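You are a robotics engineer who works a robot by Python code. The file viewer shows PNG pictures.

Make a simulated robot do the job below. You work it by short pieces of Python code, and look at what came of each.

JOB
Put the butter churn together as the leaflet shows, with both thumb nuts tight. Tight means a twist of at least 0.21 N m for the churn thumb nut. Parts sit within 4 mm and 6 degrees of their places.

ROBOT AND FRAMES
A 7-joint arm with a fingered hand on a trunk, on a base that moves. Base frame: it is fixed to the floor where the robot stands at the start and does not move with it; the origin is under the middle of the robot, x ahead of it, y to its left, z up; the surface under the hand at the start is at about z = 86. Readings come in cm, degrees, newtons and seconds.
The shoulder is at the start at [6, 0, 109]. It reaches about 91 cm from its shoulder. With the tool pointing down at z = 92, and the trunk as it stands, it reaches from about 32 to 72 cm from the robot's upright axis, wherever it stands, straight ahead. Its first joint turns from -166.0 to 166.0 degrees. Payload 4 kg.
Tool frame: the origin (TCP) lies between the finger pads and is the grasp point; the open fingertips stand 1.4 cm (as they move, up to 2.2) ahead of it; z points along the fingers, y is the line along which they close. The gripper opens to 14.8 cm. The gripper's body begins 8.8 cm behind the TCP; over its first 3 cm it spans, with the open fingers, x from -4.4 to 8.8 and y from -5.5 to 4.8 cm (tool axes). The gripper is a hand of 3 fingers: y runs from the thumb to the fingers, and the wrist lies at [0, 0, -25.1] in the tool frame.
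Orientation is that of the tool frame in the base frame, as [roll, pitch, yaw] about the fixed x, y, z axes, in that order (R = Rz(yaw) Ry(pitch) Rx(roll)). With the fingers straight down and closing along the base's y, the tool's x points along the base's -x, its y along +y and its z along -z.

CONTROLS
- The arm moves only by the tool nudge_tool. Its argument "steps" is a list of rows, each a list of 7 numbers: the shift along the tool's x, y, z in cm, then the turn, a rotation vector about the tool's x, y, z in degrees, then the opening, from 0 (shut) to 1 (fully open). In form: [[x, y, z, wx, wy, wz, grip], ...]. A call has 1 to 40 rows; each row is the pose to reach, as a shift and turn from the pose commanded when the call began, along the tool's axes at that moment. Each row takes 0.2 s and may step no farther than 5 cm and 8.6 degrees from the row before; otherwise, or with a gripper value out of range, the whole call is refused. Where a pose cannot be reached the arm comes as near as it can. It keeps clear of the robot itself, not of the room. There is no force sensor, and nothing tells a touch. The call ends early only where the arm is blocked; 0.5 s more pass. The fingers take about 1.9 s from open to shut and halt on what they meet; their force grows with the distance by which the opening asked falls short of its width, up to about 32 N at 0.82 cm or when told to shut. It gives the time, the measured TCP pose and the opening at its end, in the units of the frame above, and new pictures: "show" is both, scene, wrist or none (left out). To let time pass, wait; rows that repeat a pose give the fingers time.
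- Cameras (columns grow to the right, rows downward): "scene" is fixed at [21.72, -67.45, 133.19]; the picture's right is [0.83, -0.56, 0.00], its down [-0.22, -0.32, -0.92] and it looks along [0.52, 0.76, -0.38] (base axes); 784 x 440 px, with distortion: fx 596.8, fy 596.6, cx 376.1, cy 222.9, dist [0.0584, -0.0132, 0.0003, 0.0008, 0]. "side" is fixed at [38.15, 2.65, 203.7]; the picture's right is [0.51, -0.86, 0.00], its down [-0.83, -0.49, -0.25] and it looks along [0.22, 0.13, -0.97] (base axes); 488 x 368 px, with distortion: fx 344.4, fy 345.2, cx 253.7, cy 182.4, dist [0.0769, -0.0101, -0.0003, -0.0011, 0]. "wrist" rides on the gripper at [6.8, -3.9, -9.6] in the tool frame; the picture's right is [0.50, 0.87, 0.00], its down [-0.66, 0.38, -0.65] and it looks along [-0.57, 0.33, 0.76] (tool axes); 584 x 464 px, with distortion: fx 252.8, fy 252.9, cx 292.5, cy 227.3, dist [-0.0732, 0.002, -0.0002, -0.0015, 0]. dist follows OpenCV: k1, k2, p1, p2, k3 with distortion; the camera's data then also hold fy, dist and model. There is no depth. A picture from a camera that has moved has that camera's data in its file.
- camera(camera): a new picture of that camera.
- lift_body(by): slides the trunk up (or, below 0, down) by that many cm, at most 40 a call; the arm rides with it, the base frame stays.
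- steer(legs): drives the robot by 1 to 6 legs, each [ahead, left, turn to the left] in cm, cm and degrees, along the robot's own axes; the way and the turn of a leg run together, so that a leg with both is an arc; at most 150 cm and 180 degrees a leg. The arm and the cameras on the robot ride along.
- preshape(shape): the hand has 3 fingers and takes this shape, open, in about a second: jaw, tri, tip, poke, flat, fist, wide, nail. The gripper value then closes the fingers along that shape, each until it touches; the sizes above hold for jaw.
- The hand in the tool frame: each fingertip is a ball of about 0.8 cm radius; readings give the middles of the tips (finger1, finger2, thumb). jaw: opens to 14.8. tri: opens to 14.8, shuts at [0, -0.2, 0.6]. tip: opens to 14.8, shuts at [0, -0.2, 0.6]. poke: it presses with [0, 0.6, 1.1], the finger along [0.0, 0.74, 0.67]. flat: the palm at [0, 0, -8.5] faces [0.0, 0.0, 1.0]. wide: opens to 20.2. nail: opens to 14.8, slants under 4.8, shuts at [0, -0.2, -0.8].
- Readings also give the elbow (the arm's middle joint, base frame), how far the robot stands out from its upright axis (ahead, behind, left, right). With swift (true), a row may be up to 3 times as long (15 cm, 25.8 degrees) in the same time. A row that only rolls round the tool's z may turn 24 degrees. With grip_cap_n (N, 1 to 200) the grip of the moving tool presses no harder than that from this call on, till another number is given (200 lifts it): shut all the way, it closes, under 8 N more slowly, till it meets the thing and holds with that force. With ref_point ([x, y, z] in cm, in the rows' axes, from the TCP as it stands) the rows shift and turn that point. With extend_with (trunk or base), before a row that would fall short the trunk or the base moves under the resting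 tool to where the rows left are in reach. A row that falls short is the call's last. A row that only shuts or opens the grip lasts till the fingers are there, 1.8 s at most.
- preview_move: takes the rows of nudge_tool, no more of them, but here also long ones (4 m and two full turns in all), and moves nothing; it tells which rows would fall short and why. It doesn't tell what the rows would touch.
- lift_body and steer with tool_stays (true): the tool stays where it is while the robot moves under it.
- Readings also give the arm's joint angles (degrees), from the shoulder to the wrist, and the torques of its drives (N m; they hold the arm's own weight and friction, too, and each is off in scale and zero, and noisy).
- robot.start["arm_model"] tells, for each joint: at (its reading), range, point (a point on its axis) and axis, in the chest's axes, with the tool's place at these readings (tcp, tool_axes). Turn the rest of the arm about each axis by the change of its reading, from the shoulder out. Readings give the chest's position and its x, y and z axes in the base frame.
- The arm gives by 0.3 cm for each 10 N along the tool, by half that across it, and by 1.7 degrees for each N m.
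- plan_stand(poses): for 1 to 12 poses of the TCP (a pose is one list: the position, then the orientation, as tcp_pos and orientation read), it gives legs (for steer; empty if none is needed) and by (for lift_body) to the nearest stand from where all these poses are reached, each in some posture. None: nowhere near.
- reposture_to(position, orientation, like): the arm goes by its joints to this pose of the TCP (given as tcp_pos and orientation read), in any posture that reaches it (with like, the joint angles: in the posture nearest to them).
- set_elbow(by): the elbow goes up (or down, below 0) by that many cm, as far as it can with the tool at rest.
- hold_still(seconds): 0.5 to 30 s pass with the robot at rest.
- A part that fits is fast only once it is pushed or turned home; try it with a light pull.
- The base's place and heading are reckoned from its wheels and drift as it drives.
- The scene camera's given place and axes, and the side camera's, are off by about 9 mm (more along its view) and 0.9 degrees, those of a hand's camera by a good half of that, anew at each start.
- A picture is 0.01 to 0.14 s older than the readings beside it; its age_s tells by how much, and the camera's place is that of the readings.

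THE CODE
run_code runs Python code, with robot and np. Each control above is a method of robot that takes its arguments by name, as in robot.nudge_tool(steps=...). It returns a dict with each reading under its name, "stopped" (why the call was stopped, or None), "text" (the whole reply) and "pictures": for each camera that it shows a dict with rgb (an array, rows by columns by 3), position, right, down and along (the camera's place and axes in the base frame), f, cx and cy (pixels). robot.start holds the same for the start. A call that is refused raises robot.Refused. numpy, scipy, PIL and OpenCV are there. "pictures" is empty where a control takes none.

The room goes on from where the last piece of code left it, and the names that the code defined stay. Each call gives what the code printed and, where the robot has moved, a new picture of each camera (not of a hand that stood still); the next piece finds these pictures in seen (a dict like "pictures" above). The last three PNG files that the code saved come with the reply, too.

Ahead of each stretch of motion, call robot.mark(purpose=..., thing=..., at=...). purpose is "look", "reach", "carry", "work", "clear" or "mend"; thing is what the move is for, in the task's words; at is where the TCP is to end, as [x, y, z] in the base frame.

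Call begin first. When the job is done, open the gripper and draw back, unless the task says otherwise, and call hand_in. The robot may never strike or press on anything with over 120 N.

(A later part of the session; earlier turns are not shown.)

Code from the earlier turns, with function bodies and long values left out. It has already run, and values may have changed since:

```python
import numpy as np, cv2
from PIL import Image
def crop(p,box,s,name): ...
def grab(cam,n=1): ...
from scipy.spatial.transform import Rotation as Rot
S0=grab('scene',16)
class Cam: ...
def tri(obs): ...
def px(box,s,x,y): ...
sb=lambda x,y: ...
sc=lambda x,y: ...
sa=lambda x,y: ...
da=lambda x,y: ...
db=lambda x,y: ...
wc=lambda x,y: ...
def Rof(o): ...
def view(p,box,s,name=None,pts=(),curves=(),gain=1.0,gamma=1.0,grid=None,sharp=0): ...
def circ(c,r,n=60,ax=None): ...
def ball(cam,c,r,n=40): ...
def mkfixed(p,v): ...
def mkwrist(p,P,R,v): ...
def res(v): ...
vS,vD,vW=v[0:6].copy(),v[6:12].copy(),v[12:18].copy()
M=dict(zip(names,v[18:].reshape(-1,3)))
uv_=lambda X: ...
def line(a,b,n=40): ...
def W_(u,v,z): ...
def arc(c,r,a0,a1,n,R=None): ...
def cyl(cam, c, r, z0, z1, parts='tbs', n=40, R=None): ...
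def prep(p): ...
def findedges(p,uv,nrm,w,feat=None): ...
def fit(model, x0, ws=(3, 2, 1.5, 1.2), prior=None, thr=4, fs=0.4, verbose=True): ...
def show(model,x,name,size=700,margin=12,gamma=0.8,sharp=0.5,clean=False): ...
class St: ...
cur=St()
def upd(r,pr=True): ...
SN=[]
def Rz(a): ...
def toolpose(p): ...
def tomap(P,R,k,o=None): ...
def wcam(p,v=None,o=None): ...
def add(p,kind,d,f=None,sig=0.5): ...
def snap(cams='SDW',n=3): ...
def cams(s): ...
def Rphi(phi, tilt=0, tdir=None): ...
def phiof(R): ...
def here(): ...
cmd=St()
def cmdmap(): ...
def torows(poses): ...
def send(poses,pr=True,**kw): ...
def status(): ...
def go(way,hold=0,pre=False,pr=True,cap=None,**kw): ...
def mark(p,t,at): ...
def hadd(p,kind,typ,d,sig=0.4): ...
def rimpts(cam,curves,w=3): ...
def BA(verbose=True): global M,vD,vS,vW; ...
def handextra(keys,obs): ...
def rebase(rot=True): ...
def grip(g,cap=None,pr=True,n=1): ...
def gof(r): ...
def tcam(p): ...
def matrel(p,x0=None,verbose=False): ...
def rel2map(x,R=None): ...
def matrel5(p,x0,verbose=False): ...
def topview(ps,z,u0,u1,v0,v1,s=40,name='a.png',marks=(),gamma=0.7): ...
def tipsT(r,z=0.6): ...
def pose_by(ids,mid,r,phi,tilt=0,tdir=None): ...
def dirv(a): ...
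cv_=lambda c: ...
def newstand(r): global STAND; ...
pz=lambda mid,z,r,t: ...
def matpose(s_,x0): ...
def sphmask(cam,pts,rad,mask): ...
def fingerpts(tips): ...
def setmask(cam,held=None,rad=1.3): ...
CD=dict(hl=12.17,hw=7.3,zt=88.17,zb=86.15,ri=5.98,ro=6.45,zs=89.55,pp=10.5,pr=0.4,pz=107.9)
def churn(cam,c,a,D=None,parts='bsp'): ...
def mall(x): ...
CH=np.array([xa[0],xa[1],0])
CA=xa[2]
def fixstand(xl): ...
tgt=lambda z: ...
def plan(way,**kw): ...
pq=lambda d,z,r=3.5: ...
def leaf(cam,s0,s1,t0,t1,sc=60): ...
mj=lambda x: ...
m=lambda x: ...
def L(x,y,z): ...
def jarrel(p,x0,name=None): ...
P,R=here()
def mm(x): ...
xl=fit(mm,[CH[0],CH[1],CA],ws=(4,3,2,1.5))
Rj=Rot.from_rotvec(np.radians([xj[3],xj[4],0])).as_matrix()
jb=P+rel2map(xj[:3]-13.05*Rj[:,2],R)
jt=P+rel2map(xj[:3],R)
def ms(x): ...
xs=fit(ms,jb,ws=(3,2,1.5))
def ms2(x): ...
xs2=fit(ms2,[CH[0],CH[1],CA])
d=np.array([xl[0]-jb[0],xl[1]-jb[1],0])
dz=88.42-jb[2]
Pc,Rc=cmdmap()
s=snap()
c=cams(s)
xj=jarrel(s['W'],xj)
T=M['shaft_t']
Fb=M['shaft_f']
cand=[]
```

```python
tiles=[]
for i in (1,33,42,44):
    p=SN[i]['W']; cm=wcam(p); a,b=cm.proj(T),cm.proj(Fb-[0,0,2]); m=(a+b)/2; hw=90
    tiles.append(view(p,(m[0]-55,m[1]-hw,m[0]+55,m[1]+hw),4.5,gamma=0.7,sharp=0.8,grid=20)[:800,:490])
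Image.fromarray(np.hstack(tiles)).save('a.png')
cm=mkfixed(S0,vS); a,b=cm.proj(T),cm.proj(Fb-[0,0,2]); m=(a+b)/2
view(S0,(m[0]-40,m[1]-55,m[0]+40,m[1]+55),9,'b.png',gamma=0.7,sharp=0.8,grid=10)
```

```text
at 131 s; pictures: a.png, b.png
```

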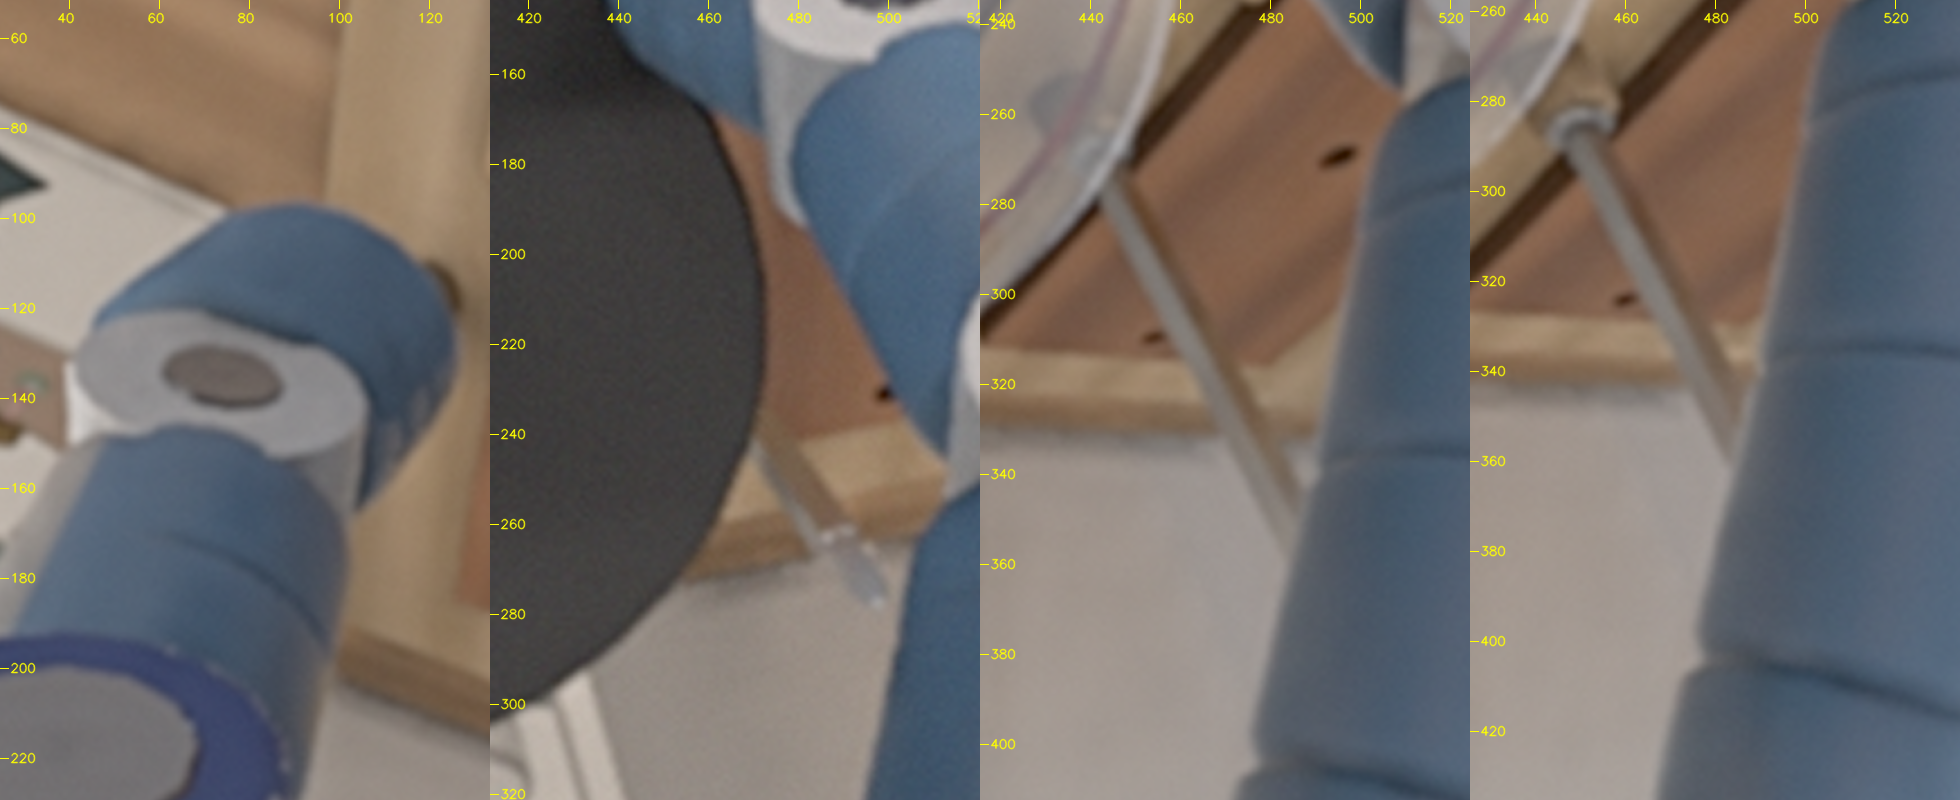

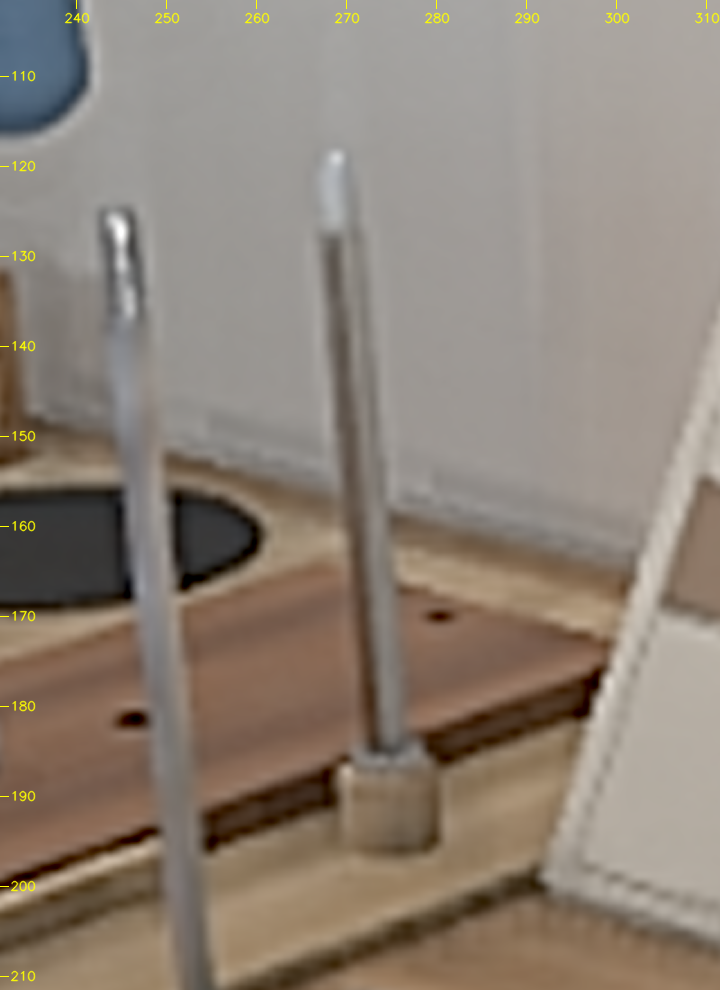

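```python
Pc,Rc=cmdmap()
mark('clear','jar',Pc+[0,0,11])
r=robot.preshape(shape='jaw'); upd(r); cmd.g=1.0
Sh=np.array([72.5,49.9,0])
way=[dict(P=Pc+[0,0,12.5],b=3),dict(P=Sh+[0,0,111.5],g=gof(3.2),b=3),dict(P=Sh+[0,0,107.5],g=gof(2.8))]
mark('reach','shaft',Sh+[0,0,103.7])
go(way,v=4,acc=1.2)
s=snap(); c=cams(s); print(here()[0])
cm=c['W']; a,b=cm.proj(T),cm.proj(Fb-[0,0,2]); m=(a+b)/2
view(s['W'],(m[0]-60,m[1]-80,m[0]+60,m[1]+80),6,'a.png',pts=[a,cm.proj(Fb)],gamma=0.7,sharp=0.8,grid=10)
```

```text
t 131.9 tcp [65.56, 25.17, 98.81] [179.9, 0.0, 177.1] w 14.26 stop None 
  q [35.3, 30.2, 2.5, 99.4, -1.5, 50.5, -102.2] tq [-0.64, -14.52, 0.04, -5.63, -0.09, -0.07, -0.01] base [14.3, 37.0, 16.9] chest [14.48, 36.84, 114.27]
t 135.4 map [ 72.47  49.9  107.61] phi 26.6 meas-cmd [-0.03 -0.    0.11] [ 0.11  0.09 -0.05] w 3.73 g 0.270 
  q [9.3, 35.2, 8.9, 74.3, -5.3, 71.0, -70.2] tq [-0.37, -15.66, 0.76, -6.66, -0.01, -0.1, -0.01] chest z 114.27 
  tips [[1.84, 1.09, 0.45], [-1.78, 0.95, 0.44], [0.0, -2.65, 0.47]]
[ 72.449  49.856 107.574]
at 135 s; pictures: scene, wrist, side, a.png
```

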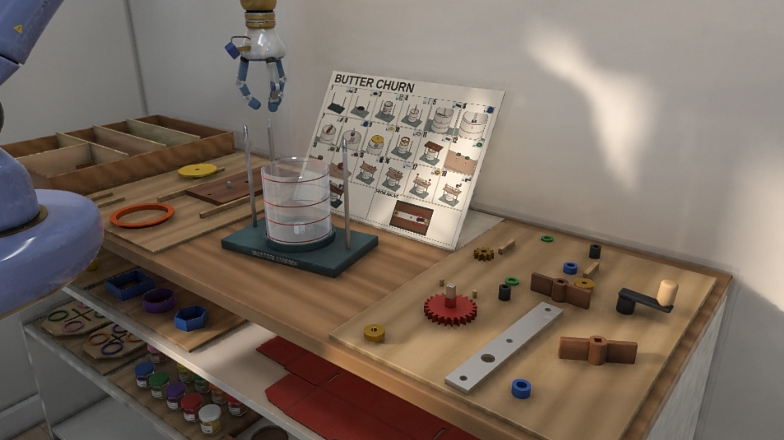

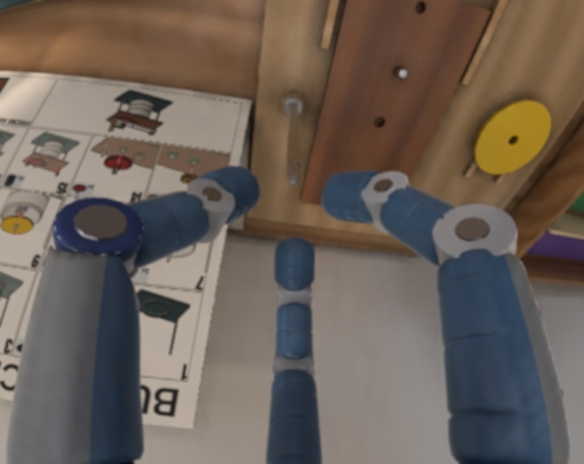

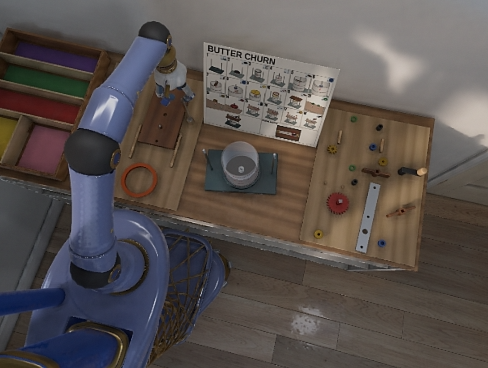

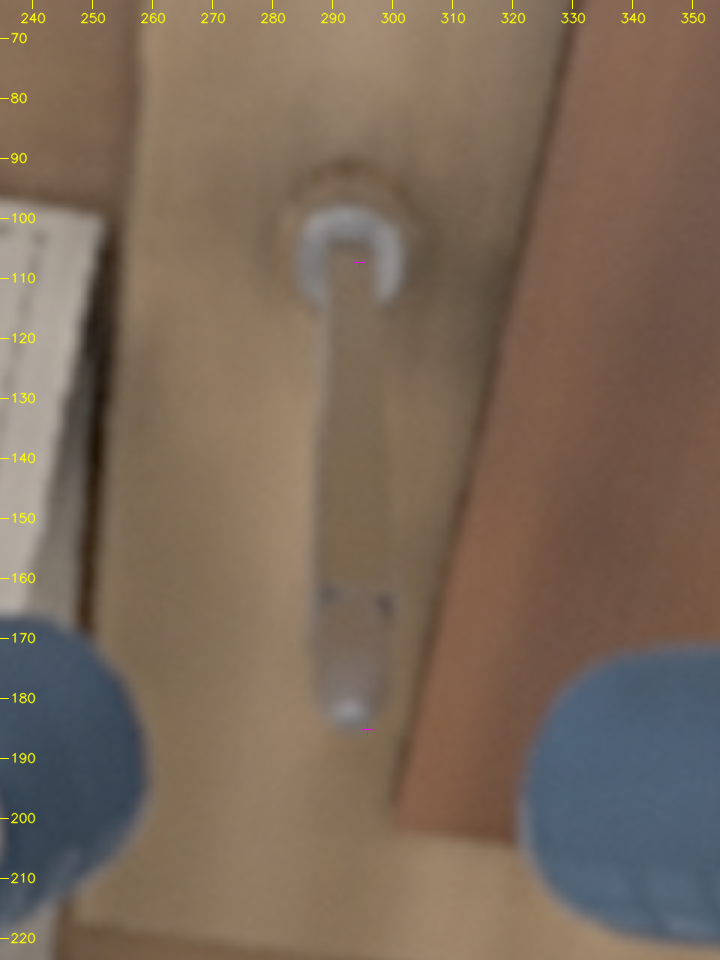

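```python
s=snap(n=8); c=cams(s); print(cur.r['fingertips'])
cm=c['W']
view(s['W'],(275,150,311,192),20,'a.png',gamma=0.9,gain=1.5,sharp=1.0,grid=5)
view(s['W'],(275,85,311,127),20,'b.png',gamma=0.9,gain=1.5,sharp=1.0,grid=5)
view(s['S'],(250,100,290,150),18,'c.png',gamma=0.9,gain=1.2,sharp=1.0,grid=5)
```

```text
[[1.84, 1.09, 0.45], [-1.78, 0.95, 0.44], [0.0, -2.65, 0.47]]
at 135 s; pictures: a.png, b.png, c.png
```

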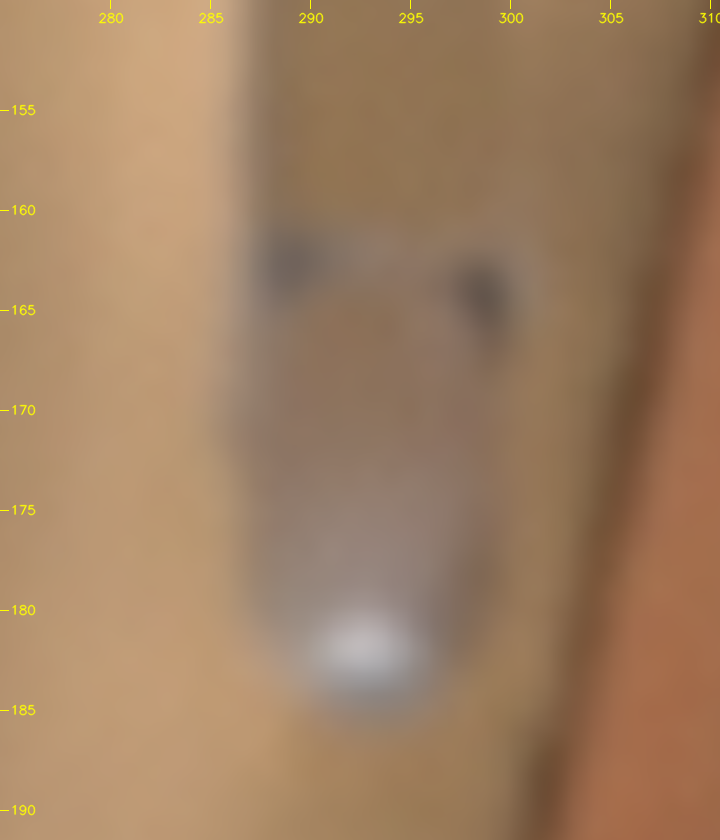

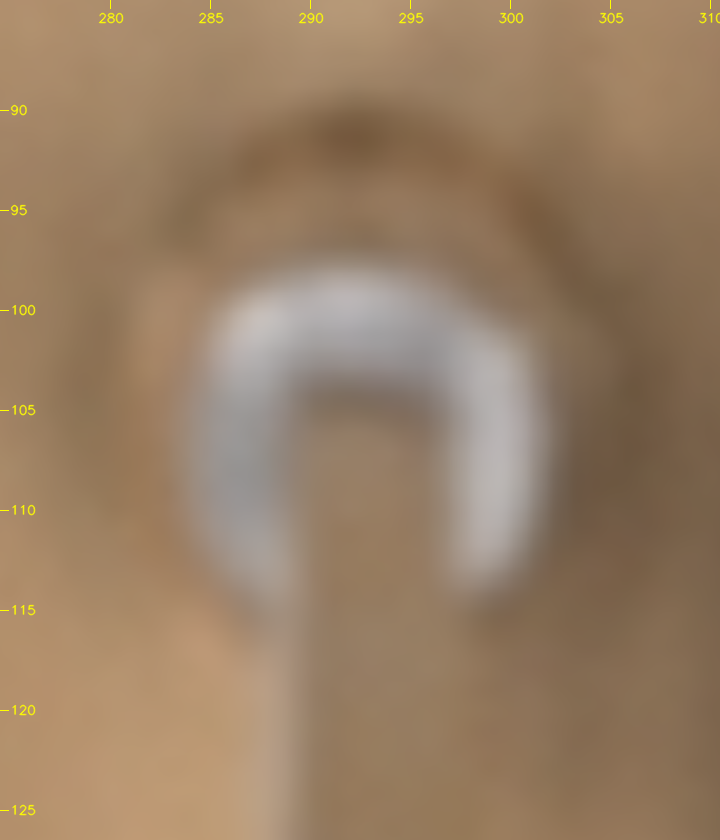

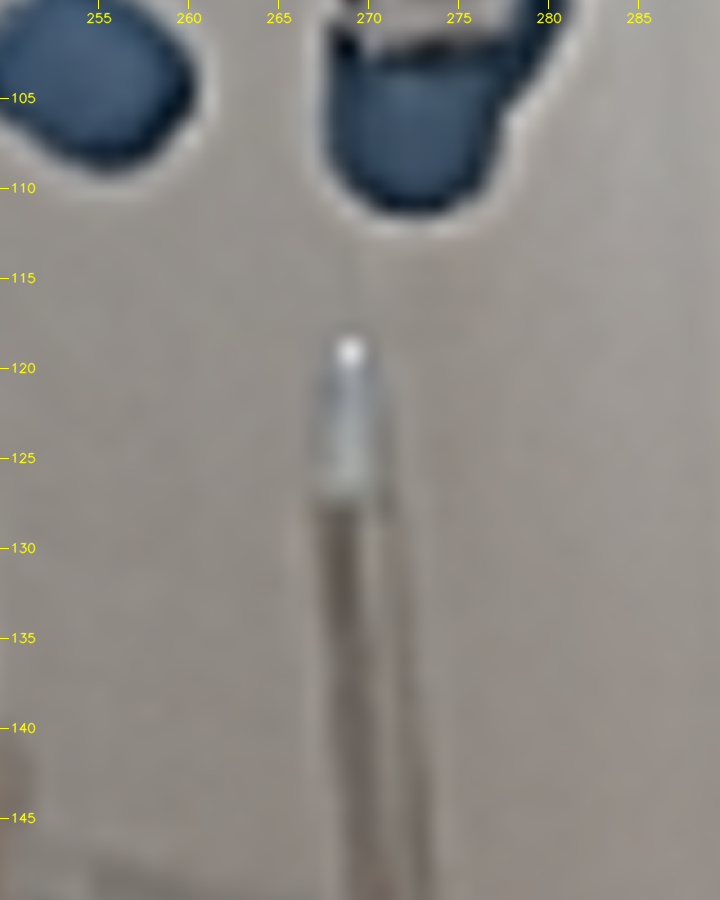

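```python
cw,cs_=c['W'],c['S']
top,e=tri([(cw,(292.7,182.3)),(cs_,(269.0,118.7))]); print('top',top,e)
col,e=tri([(cw,(292.4,107.5)),(mkfixed(S0,vS),(274.2,185.3))]); print('collar',col,e)
sh,e=tri([(cw,(292.8,167.5)),(cs_,(269.4,127.6))]); print('shoulder',sh,e)
A=cw.onz((288.3,162.2),sh[2]); B=cw.onz((299.3,163.8),sh[2]); print(A,B,np.linalg.norm(A-B),np.degrees(np.arctan2(*(B-A)[1::-1]))-90)
print('collar r', np.linalg.norm(cw.onz((283.6,107.5),col[2])-cw.onz((301.4,107.5),col[2]))/2)
print('top r', np.linalg.norm(cw.onz((286.5,178),103.4)-cw.onz((299.2,178),103.4))/2)
print('holder r', np.linalg.norm(cw.onz((281,106),88.7)-cw.onz((304,106),88.7))/2)
print(cw.onz((292.7,182.3),104.1), cw.onz((292.4,107.5),89.1))
```

```text
top [ 72.414  49.739 104.083] [array([ 0., -0.]), array([ 0., -0.])]
collar [72.513 49.802 89.224] [array([ 0.3, -0.3]), array([ 0.8, -0.2])]
shoulder [ 72.483  49.79  102.212] [array([ 0.1, -0.1]), array([ 0.6, -0.3])]
[ 72.309  49.397 102.212] [ 72.106  50.018 102.212] 0.6531834361986552 18.170564257328635
collar r 0.8892419944242715
top r 0.3542151381463369
holder r 1.1677807033246075
[ 72.405  49.734 104.1  ] [72.578 49.803 89.1  ]
at 135 s; pictures: none, as the robot has not moved
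```

```python
Pc,Rc=cmdmap(); Ph=here()[0]
tgt=np.array([72.44,49.76,103.5])+(Pc-Ph)*0.5
go([dict(P=tgt,g=gof(2.4))],v=1.8,acc=0.9,pr=False)
grip(0,cap=15)
s=snap(); c=cams(s); print(here()[0])
view(s['W'],(232,100,352,260),6,'a.png',gamma=0.7,sharp=0.8,grid=10)
view(s['S'],(235,90,305,200),8,'b.png',gamma=0.9,gain=1.2,sharp=1.0,grid=10)
```

```text
t 138.4 map [ 72.45  49.69 103.46] phi 26.6 meas-cmd [-0.02 -0.1  -0.  ] [ 0.11  0.09 -0.05] w 0.37 g 0.000 
  q [9.4, 37.1, 8.7, 78.4, -5.6, 65.0, -70.0] tq [-0.24, -16.69, 0.76, -6.77, -0.03, -0.05, -0.04] chest z 114.27 
  tips [[0.8, 0.38, 0.46], [-0.86, 0.47, 0.51], [-0.01, -0.78, 0.52]]
[ 72.357  49.844 103.508]
at 138 s; pictures: scene, wrist, side, a.png, b.png
```

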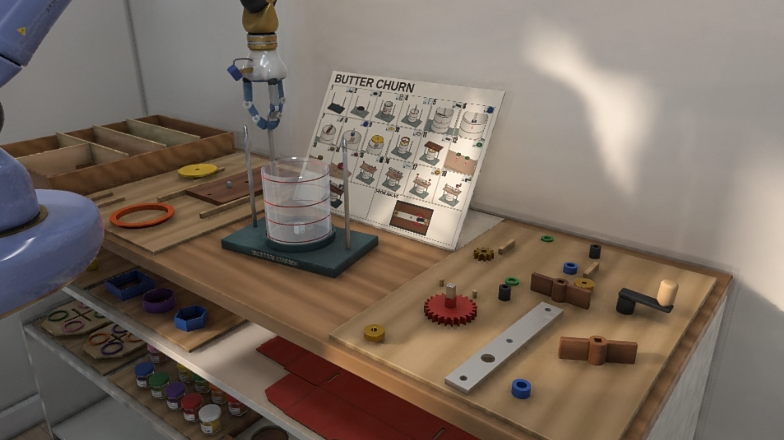

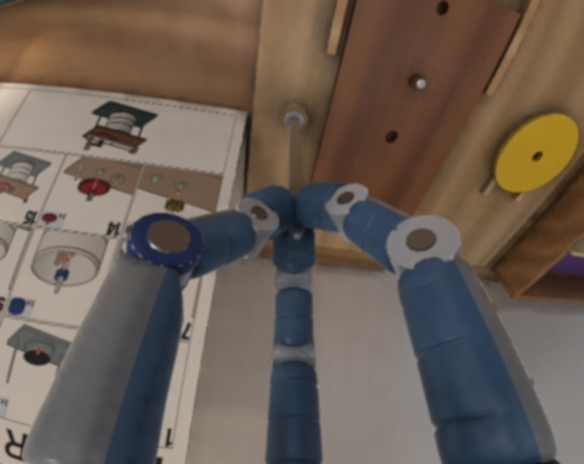

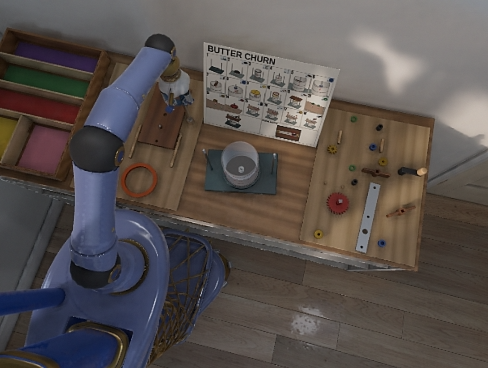

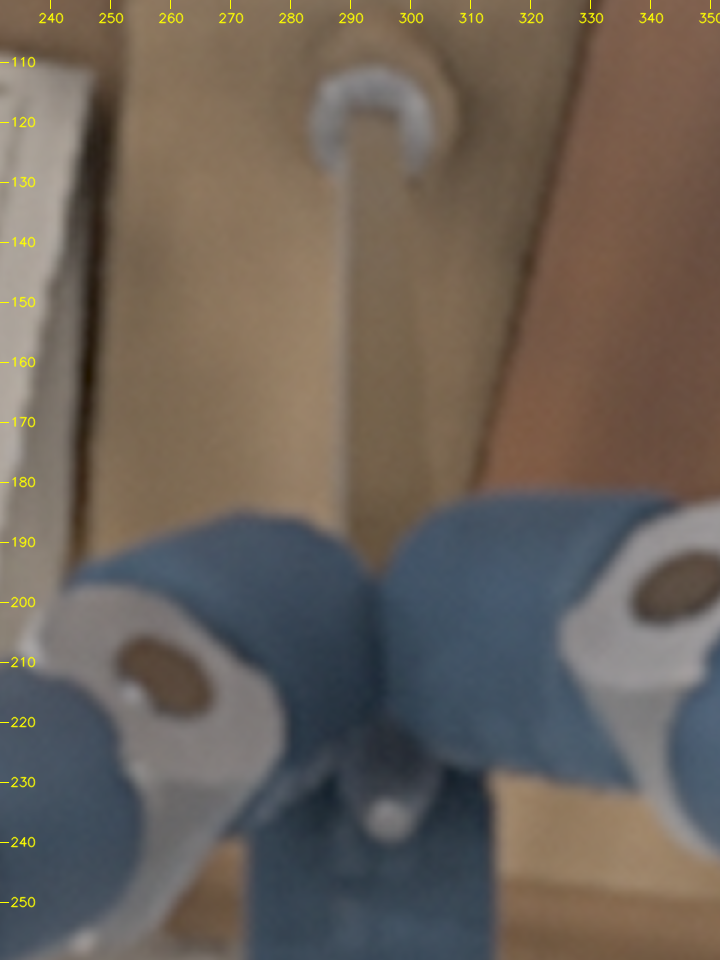

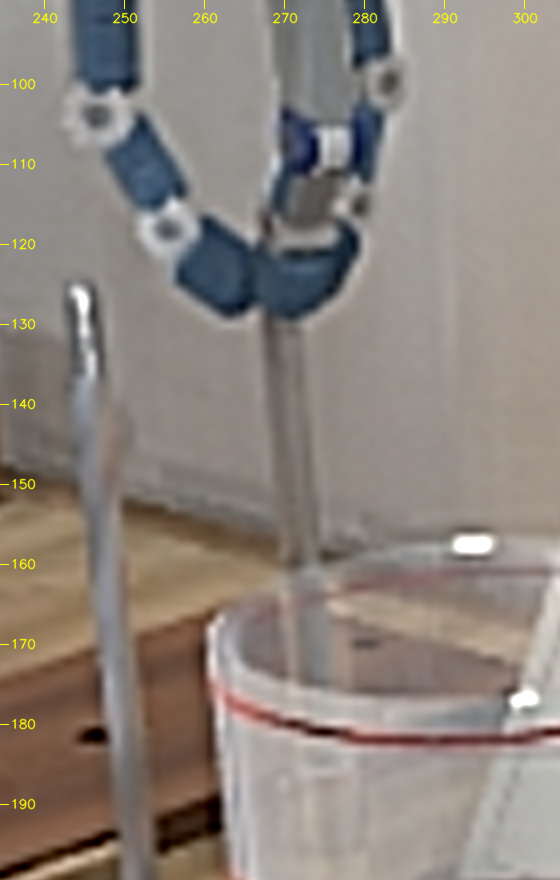

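```python
Pc,Rc=cmdmap()
Rn=Rphi(35.2)
way=[dict(P=Pc+[0,0,3.5],v=1.5,b=0.5),dict(P=Pc+[0,0,13],b=5),dict(P=np.array([*(0.45*Pc[:2]+0.55*CH[:2]),121]),R=Rn,b=3),dict(P=L(0,0,121),b=3),dict(P=L(0,0,110.5))]
ps=plan(way,v=3,acc=0.8)
for p in ps: print(np.round(p[0],1), round(np.linalg.norm(p[0][:2]-CH[:2]),1))
go(way,v=3,acc=0.8,pre=True)
```

```text
[ 72.5  49.8 104.4] 26.7
[ 72.5  49.8 105.9] 26.7
[ 72.5  49.8 107.3] 26.7
[ 72.5  49.8 109.4] 26.7
[ 72.5  49.8 112.1] 26.7
[ 72.3  49.3 114.6] 26.1
[ 71.9  47.9 116.5] 24.8
[ 71.3  45.8 117.7] 22.5
[ 70.6  43.1 118.6] 19.8
[ 69.9  40.4 119.5] 17.0
[ 69.1  37.8 120.3] 14.2
[ 68.3  35.  120.9] 11.4
[ 67.6  32.3 121. ] 8.5
[ 66.8  29.5 121. ] 5.6
[ 66.   26.7 121. ] 2.7
[ 65.5  24.7 120.1] 0.6
[ 65.3  24.1 117.9] 0.0
[ 65.3  24.1 115. ] 0.0
[ 65.3  24.1 112.8] 0.0
[ 65.3  24.1 111.3] 0.0
[ 65.3  24.1 110.5] 0.0
21 every row is in reach
fingertips at the last pose, as now bent (base frame): [[64.9, 25.4, 110.1], [66.6, 25.7, 110.1], [65.8, 24.3, 110.1]]
at 138 s; pictures: scene, wrist, side
```

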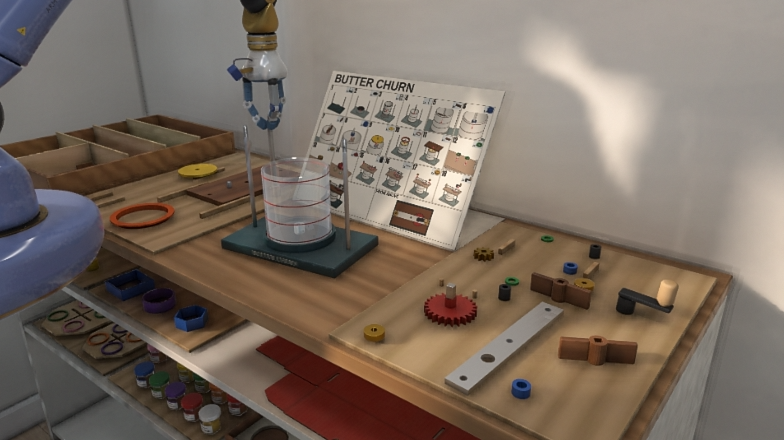

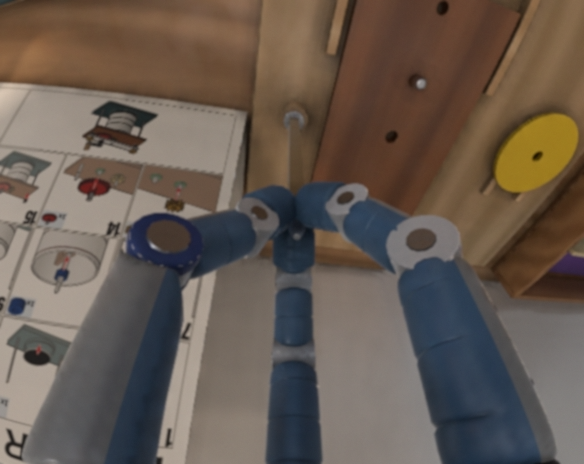

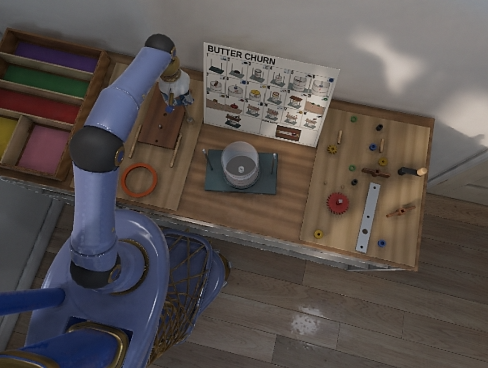

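```python
mark('carry','shaft',L(0,0,105.2))
go([dict(P=Pc+[0,0,3],v=1.5,b=0.3),dict(P=Pc+[0,0,9])],v=3,acc=0.8)
s=snap(); c=cams(s); print(here()[0])
view(s['W'],(242,70,342,250),5,'a.png',gamma=0.7,sharp=0.8,grid=10)
view(s['S'],(235,55,305,205),6,'b.png',gamma=0.9,gain=1.2,sharp=1.0,grid=10)
```

```text
t 140.3 map [ 72.33  49.72 112.59] phi 26.7 meas-cmd [-0.14 -0.07  0.13] [-0.    0.    0.05] w 0.39 g 0.000 
  q [9.4, 33.4, 9.3, 68.5, -5.1, 78.6, -70.6] tq [-0.31, -15.65, 0.79, -7.22, -0.05, 0.01, -0.02] chest z 114.27 
  tips [[0.8, 0.38, 0.46], [-0.86, 0.47, 0.51], [-0.01, -0.78, 0.52]]
[ 72.399  49.8   112.486]
at 140 s; pictures: scene, wrist, side, a.png, b.png
```

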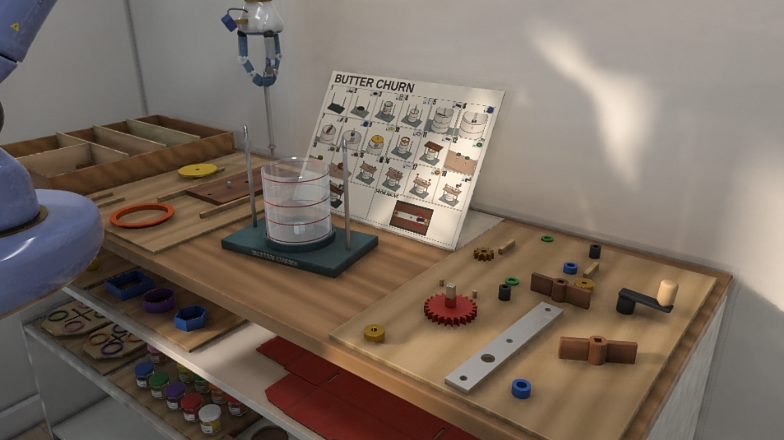

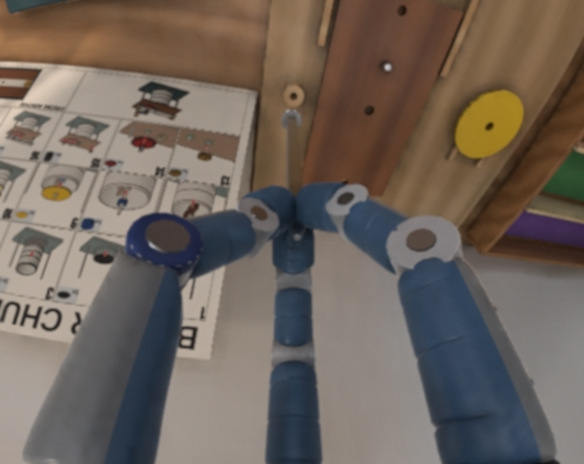

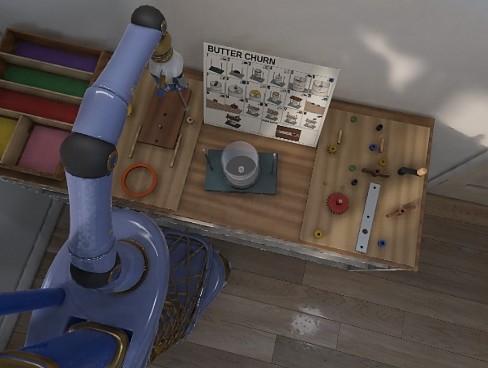

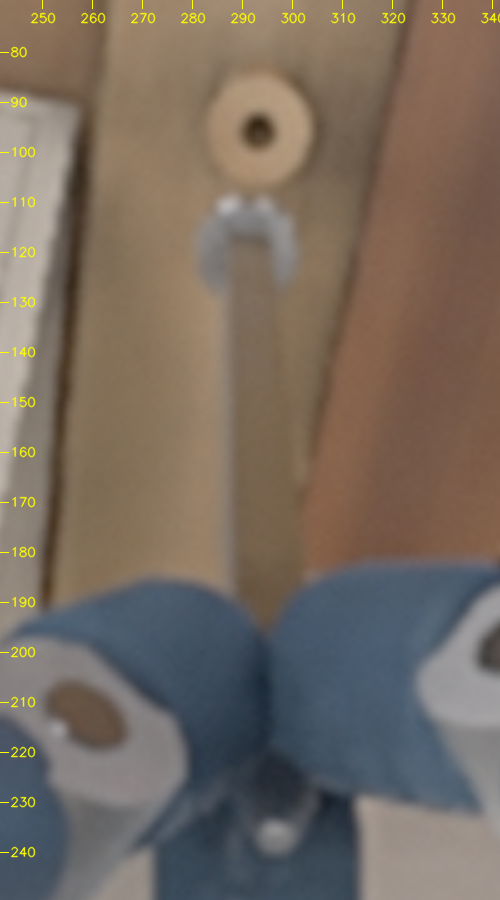

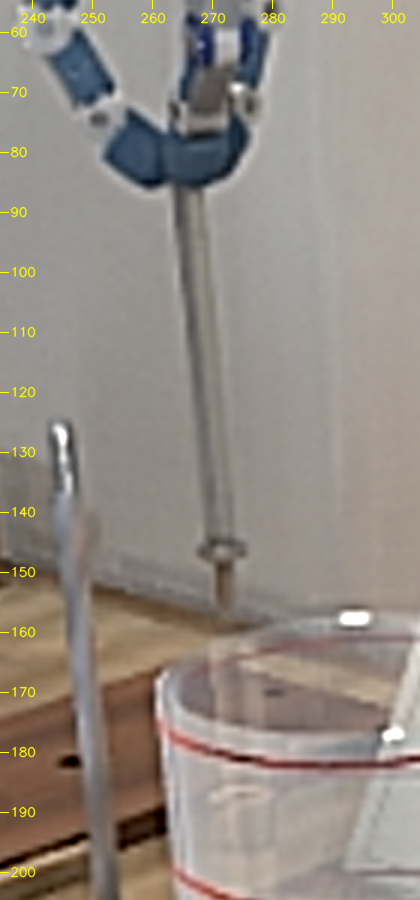

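```python
cw,cs_=c['W'],c['S']; P,R=here()
def mc(x): return [(cw,k) for k in [arc(x[:3],x[3],np.radians(26.7+180-130),np.radians(26.7+180+130),30)]]
col,e=tri([(cw,(291.0,119.3)),(cs_,(271.7,145.8))]); print('collar',col,e,col-P)
view(s['W'],(273,98,309,140),20,'a.png',gamma=0.9,gain=1.4,sharp=1.0,grid=5,curves=[cw.proj(circ(col,0.89,30))])
view(s['S'],(256,132,286,167),24,'b.png',gamma=0.9,gain=1.2,sharp=1.0,grid=5,curves=[cs_.proj(circ(col,0.89,20)),cs_.proj(line(col,col-[0,0,2.4],13))])
top=cw.onz((296.2,236.2),col[2]+14.86); print(top-P)
```

```text
collar [72.47  49.598 98.235] [array([ 0.1, -0.1]), array([ 0.2, -0.1])] [  0.071  -0.201 -14.251]
[0.016 0.069 0.609]
at 140 s; pictures: a.png, b.png
```

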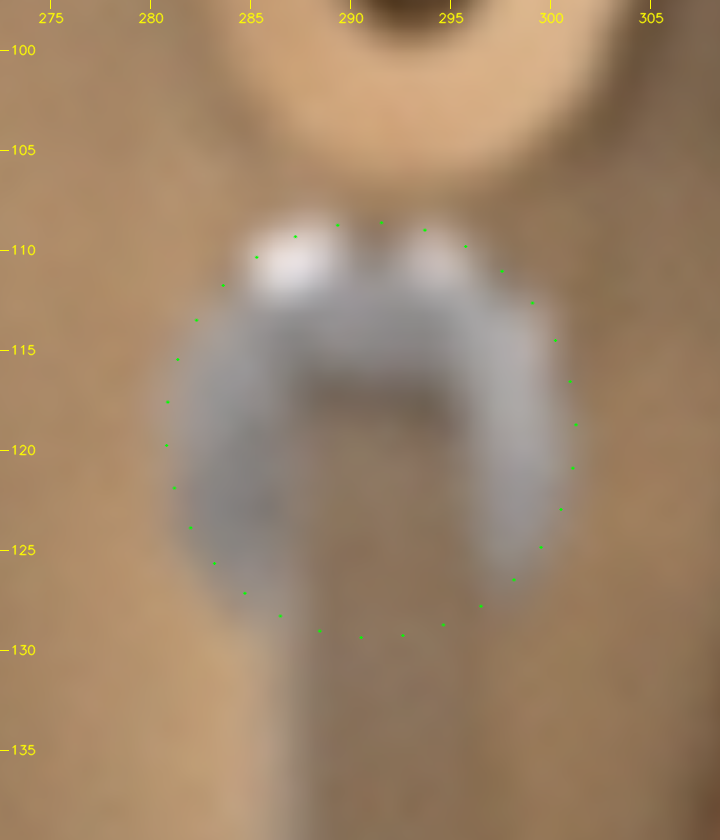

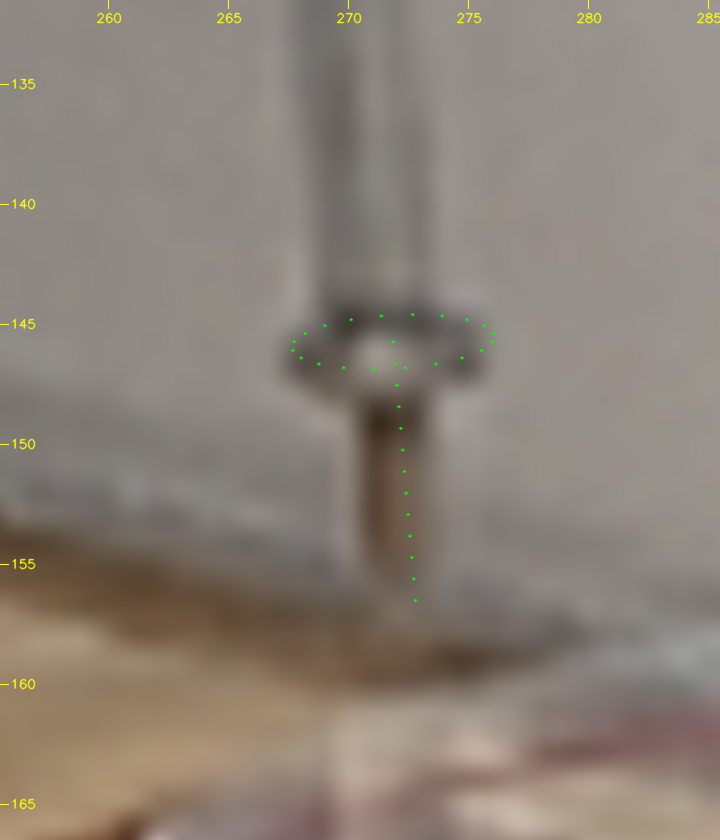

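```python
Pc,Rc=cmdmap()
ax_t=R.T@(top-col); ax_t/=np.linalg.norm(ax_t)        # shaft axis in the tool frame
col_t=R.T@(col-P); tip_t=col_t-2.4*ax_t
def level(Rg,ax_t):
    a=Rg@ax_t; w=np.cross(a,[0,0,1.]); return Rot.from_rotvec(w/np.linalg.norm(w)*np.arcsin(np.linalg.norm(w))).as_matrix()@Rg
Rn=level(Rphi(35.2),ax_t)
Pe=L(0,0,91.7)-Rn@tip_t; print(Pe)
way=[dict(P=Pc+[0,0,4],b=4),dict(P=np.array([*(0.45*Pc[:2]+0.55*CH[:2]),120.5]),R=Rn,b=3),dict(P=np.array([*Pe[:2],120.5]),b=3),dict(P=Pe)]
go(way,v=3,acc=0.8)
s=snap(n=5); c=cams(s); print(here()[0])
cw,cs_=c['W'],c['S']; P,R=here(); col=P+R@col_t
view(s['W'],(265,85,321,145),15,'a.png',gamma=0.9,gain=1.3,sharp=1.0,grid=5,curves=[cw.proj(circ(col,0.89,30)),(cw.proj(circ(L(0,0,90.6),1.02,30)),1)])
view(s['S'],(275,190,325,250),15,'b.png',gamma=1.2,gain=1.3,sharp=1.0,grid=5,curves=[cs_.proj(circ(col,0.89,20)),cs_.proj(line(col,col-[0,0,2.4],13)),(cs_.proj(circ(L(0,0,90.6),1.02,30)),1)])
```

```text
[ 65.267  24.027 108.352]
t 144.4 map [ 65.26  23.98 108.46] phi 35.0 meas-cmd [-0.01 -0.05  0.11] [-0.16  0.09 -0.18] w 0.4 g 0.000 
  q [37.5, 23.7, 4.6, 91.2, -1.0, 65.9, -111.2] tq [-0.11, -13.63, 0.42, -6.72, 0.03, -0.05, -0.02] chest z 114.27 
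  tips [[0.8, 0.38, 0.46], [-0.86, 0.47, 0.51], [-0.01, -0.66, 0.49]]
[ 65.247  24.063 108.432]
at 144 s; pictures: scene, wrist, side, a.png, b.png
```

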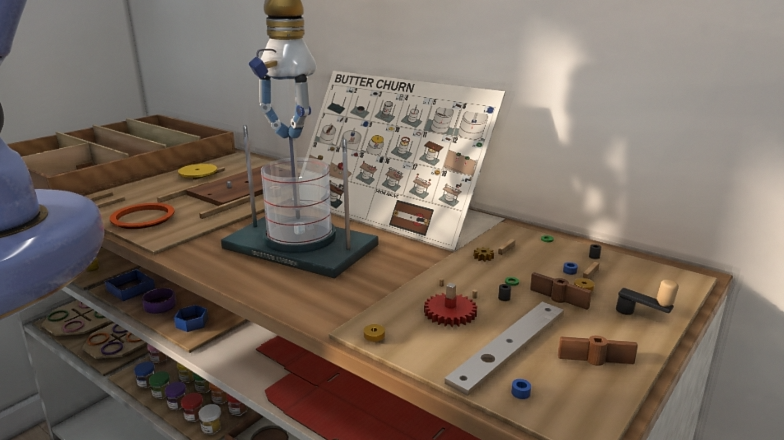

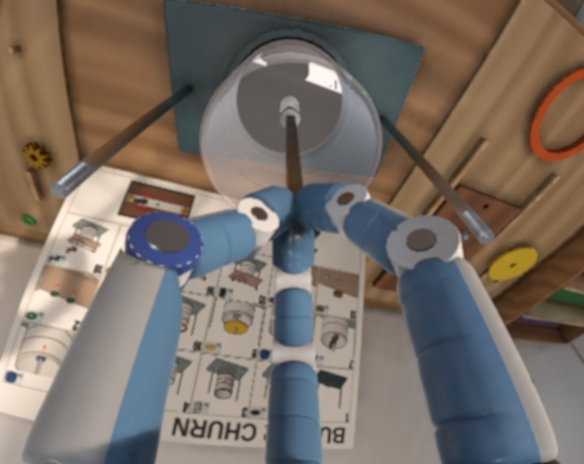

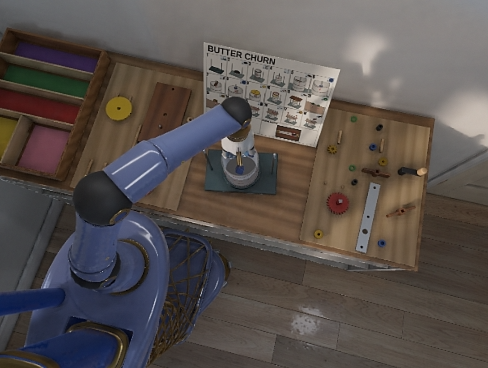

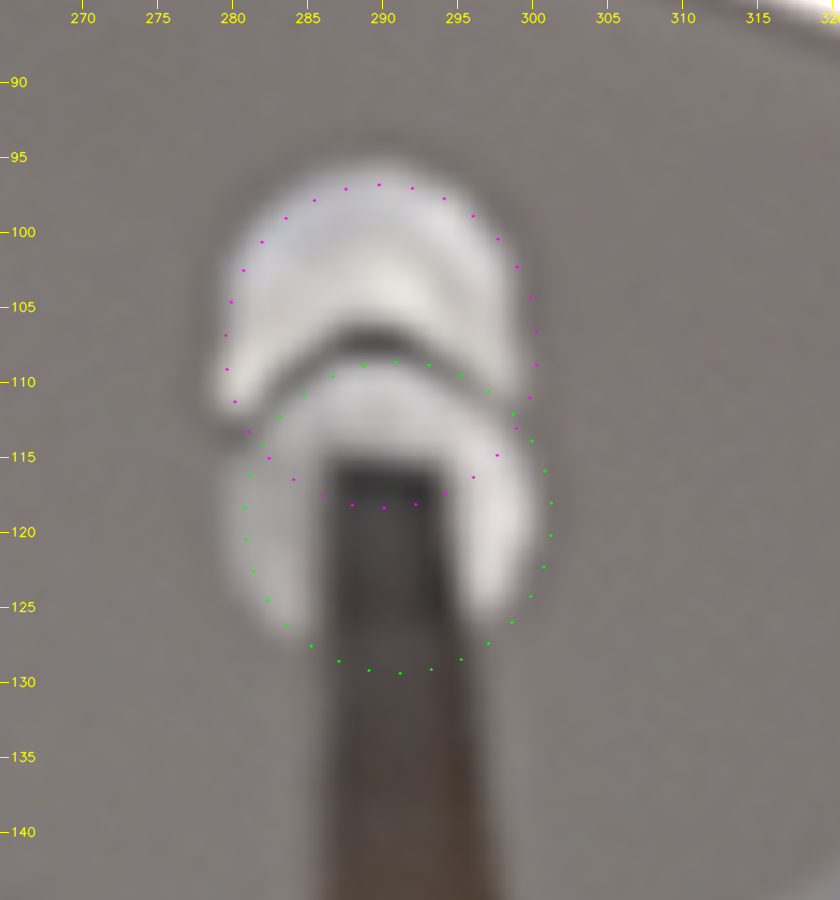

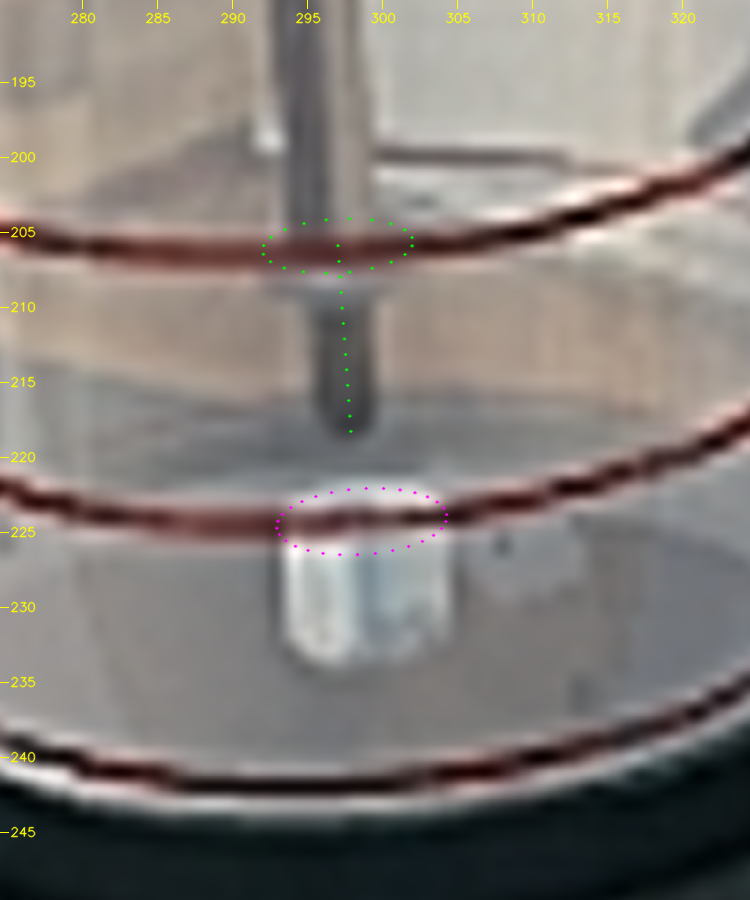

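```python
for k in 'WS': setmask(c[k])
aw=np.radians(35+180)
def mb(x): return [(cw,arc([x[0],x[1],89.0],1.02,aw-1.5,aw+1.5,24))]
xb=fit(mb,CH[:2],ws=(2,1.5,1.2))
def mj(x): return [(cw,arc([x[0],x[1],101.45],5.76,aw+0.7,aw+2.0,24)),(cw,arc([x[0],x[1],101.45],5.76,aw-2.0,aw-0.7,24)),(cw,arc([x[0],x[1],88.4],5.76,aw-0.5,aw+0.5,24))]
xj_=fit(mj,CH[:2],ws=(3,2,1.5,1.2))
def mc(x): return [(cw,arc([x[0],x[1],col[2]],0.87,aw+0.9,aw+2.3,12)),(cw,arc([x[0],x[1],col[2]],0.87,aw-2.3,aw-0.9,12))]
xc=fit(mc,col[:2],ws=(2,1.5,1.2)); print(col)
show(lambda x:mb(xb)+mc(xc)+mj(xj_),0,'a.png',900)
g=s['S']['f32'].mean(2)
for y in (212,214,216,228,230): print(y,np.round(g[y,290:308]).astype(int))
for z in (92.8,92.4,92.0): print(z,cs_.proj(np.array([*(P+R@tip_t)[:2],z])))
for z in (89.7,89.3): print(z,cs_.proj(L(0,0,z)))
```

```text
fit [65.547 24.222] sd [0.017 0.018] med 0.23 n 24 / 24
fit [65.368 24.145] sd [0.007 0.011] med 0.25 n 57 / 72
fit [65.289 24.022] sd [0.02  0.017] med 0.12 n 23 / 24
[65.229 24.12  94.18 ]
212 [118 117 115 115 117 106  87  83  86  95 119 119 119 120 123 125 127 129]
214 [121 119 118 118 119 109  83  82  82  87 116 119 119 120 122 125 127 128]
216 [118 117 113 108 107  99  79  78  77  78 100 107 106 108 109 109 112 116]
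228 [111 110 107 105 147 145 147 152 140 126 132 134 135 135 132 105 110 115]
230 [110 109 108 106 142 145 143 150 142 127 131 134 128 127 130 105 106 107]
92.8 [297.508 213.034]
92.4 [297.652 215.09 ]
92.0 [297.795 217.14 ]
89.7 [298.944 228.801]
89.3 [299.083 230.811]
at 144 s; pictures: a.png
```

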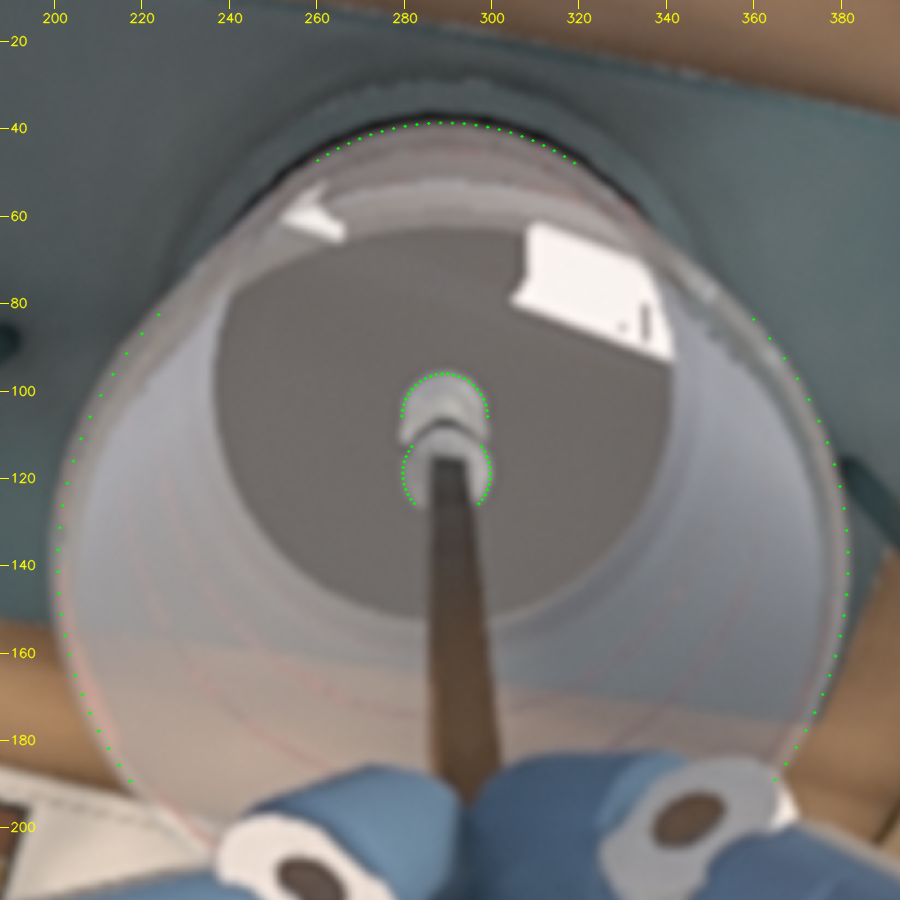

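```python
Pc,Rc=cmdmap(); d=np.array([0.10,0.11,0])
dz=105.2-P[2]
go([dict(P=Pc+d+[0,0,-0.7],b=0.3),dict(P=Pc+d+[0,0,dz],v=0.6)],v=0.7,acc=0.4)
s=snap(n=5); c=cams(s); print(here()[0])
cw,cs_=c['W'],c['S']; P,R=here(); col=P+R@col_t
view(s['W'],(245,85,345,255),6,'a.png',gamma=0.9,gain=1.2,sharp=1.0,grid=10,curves=[cw.proj(circ(col,0.89,30))],pts=[(296.2,236.2)])
view(s['S'],(275,190,325,250),15,'b.png',gamma=1.2,gain=1.3,sharp=1.0,grid=5,curves=[cs_.proj(circ(col,0.89,20)),(cs_.proj(circ(L(0,0,90.6),1.02,30)),1)])
```

```text
t 145.9 map [ 65.33  24.06 105.6 ] phi 35.0 meas-cmd [-0.04 -0.08  0.48] [-0.15 -0.01 -0.18] w 0.41 g 0.000 
  q [37.4, 25.5, 4.6, 93.8, -1.2, 61.3, -110.9] tq [-0.07, -9.46, 0.23, -3.85, -0.04, -0.07, -0.03] chest z 114.36 
  tips [[0.7, 0.4, 0.54], [-0.86, 0.47, 0.51], [-0.01, -0.66, 0.49]]
[ 65.208  24.171 105.562]
at 146 s; pictures: scene, wrist, side, a.png, b.png
```

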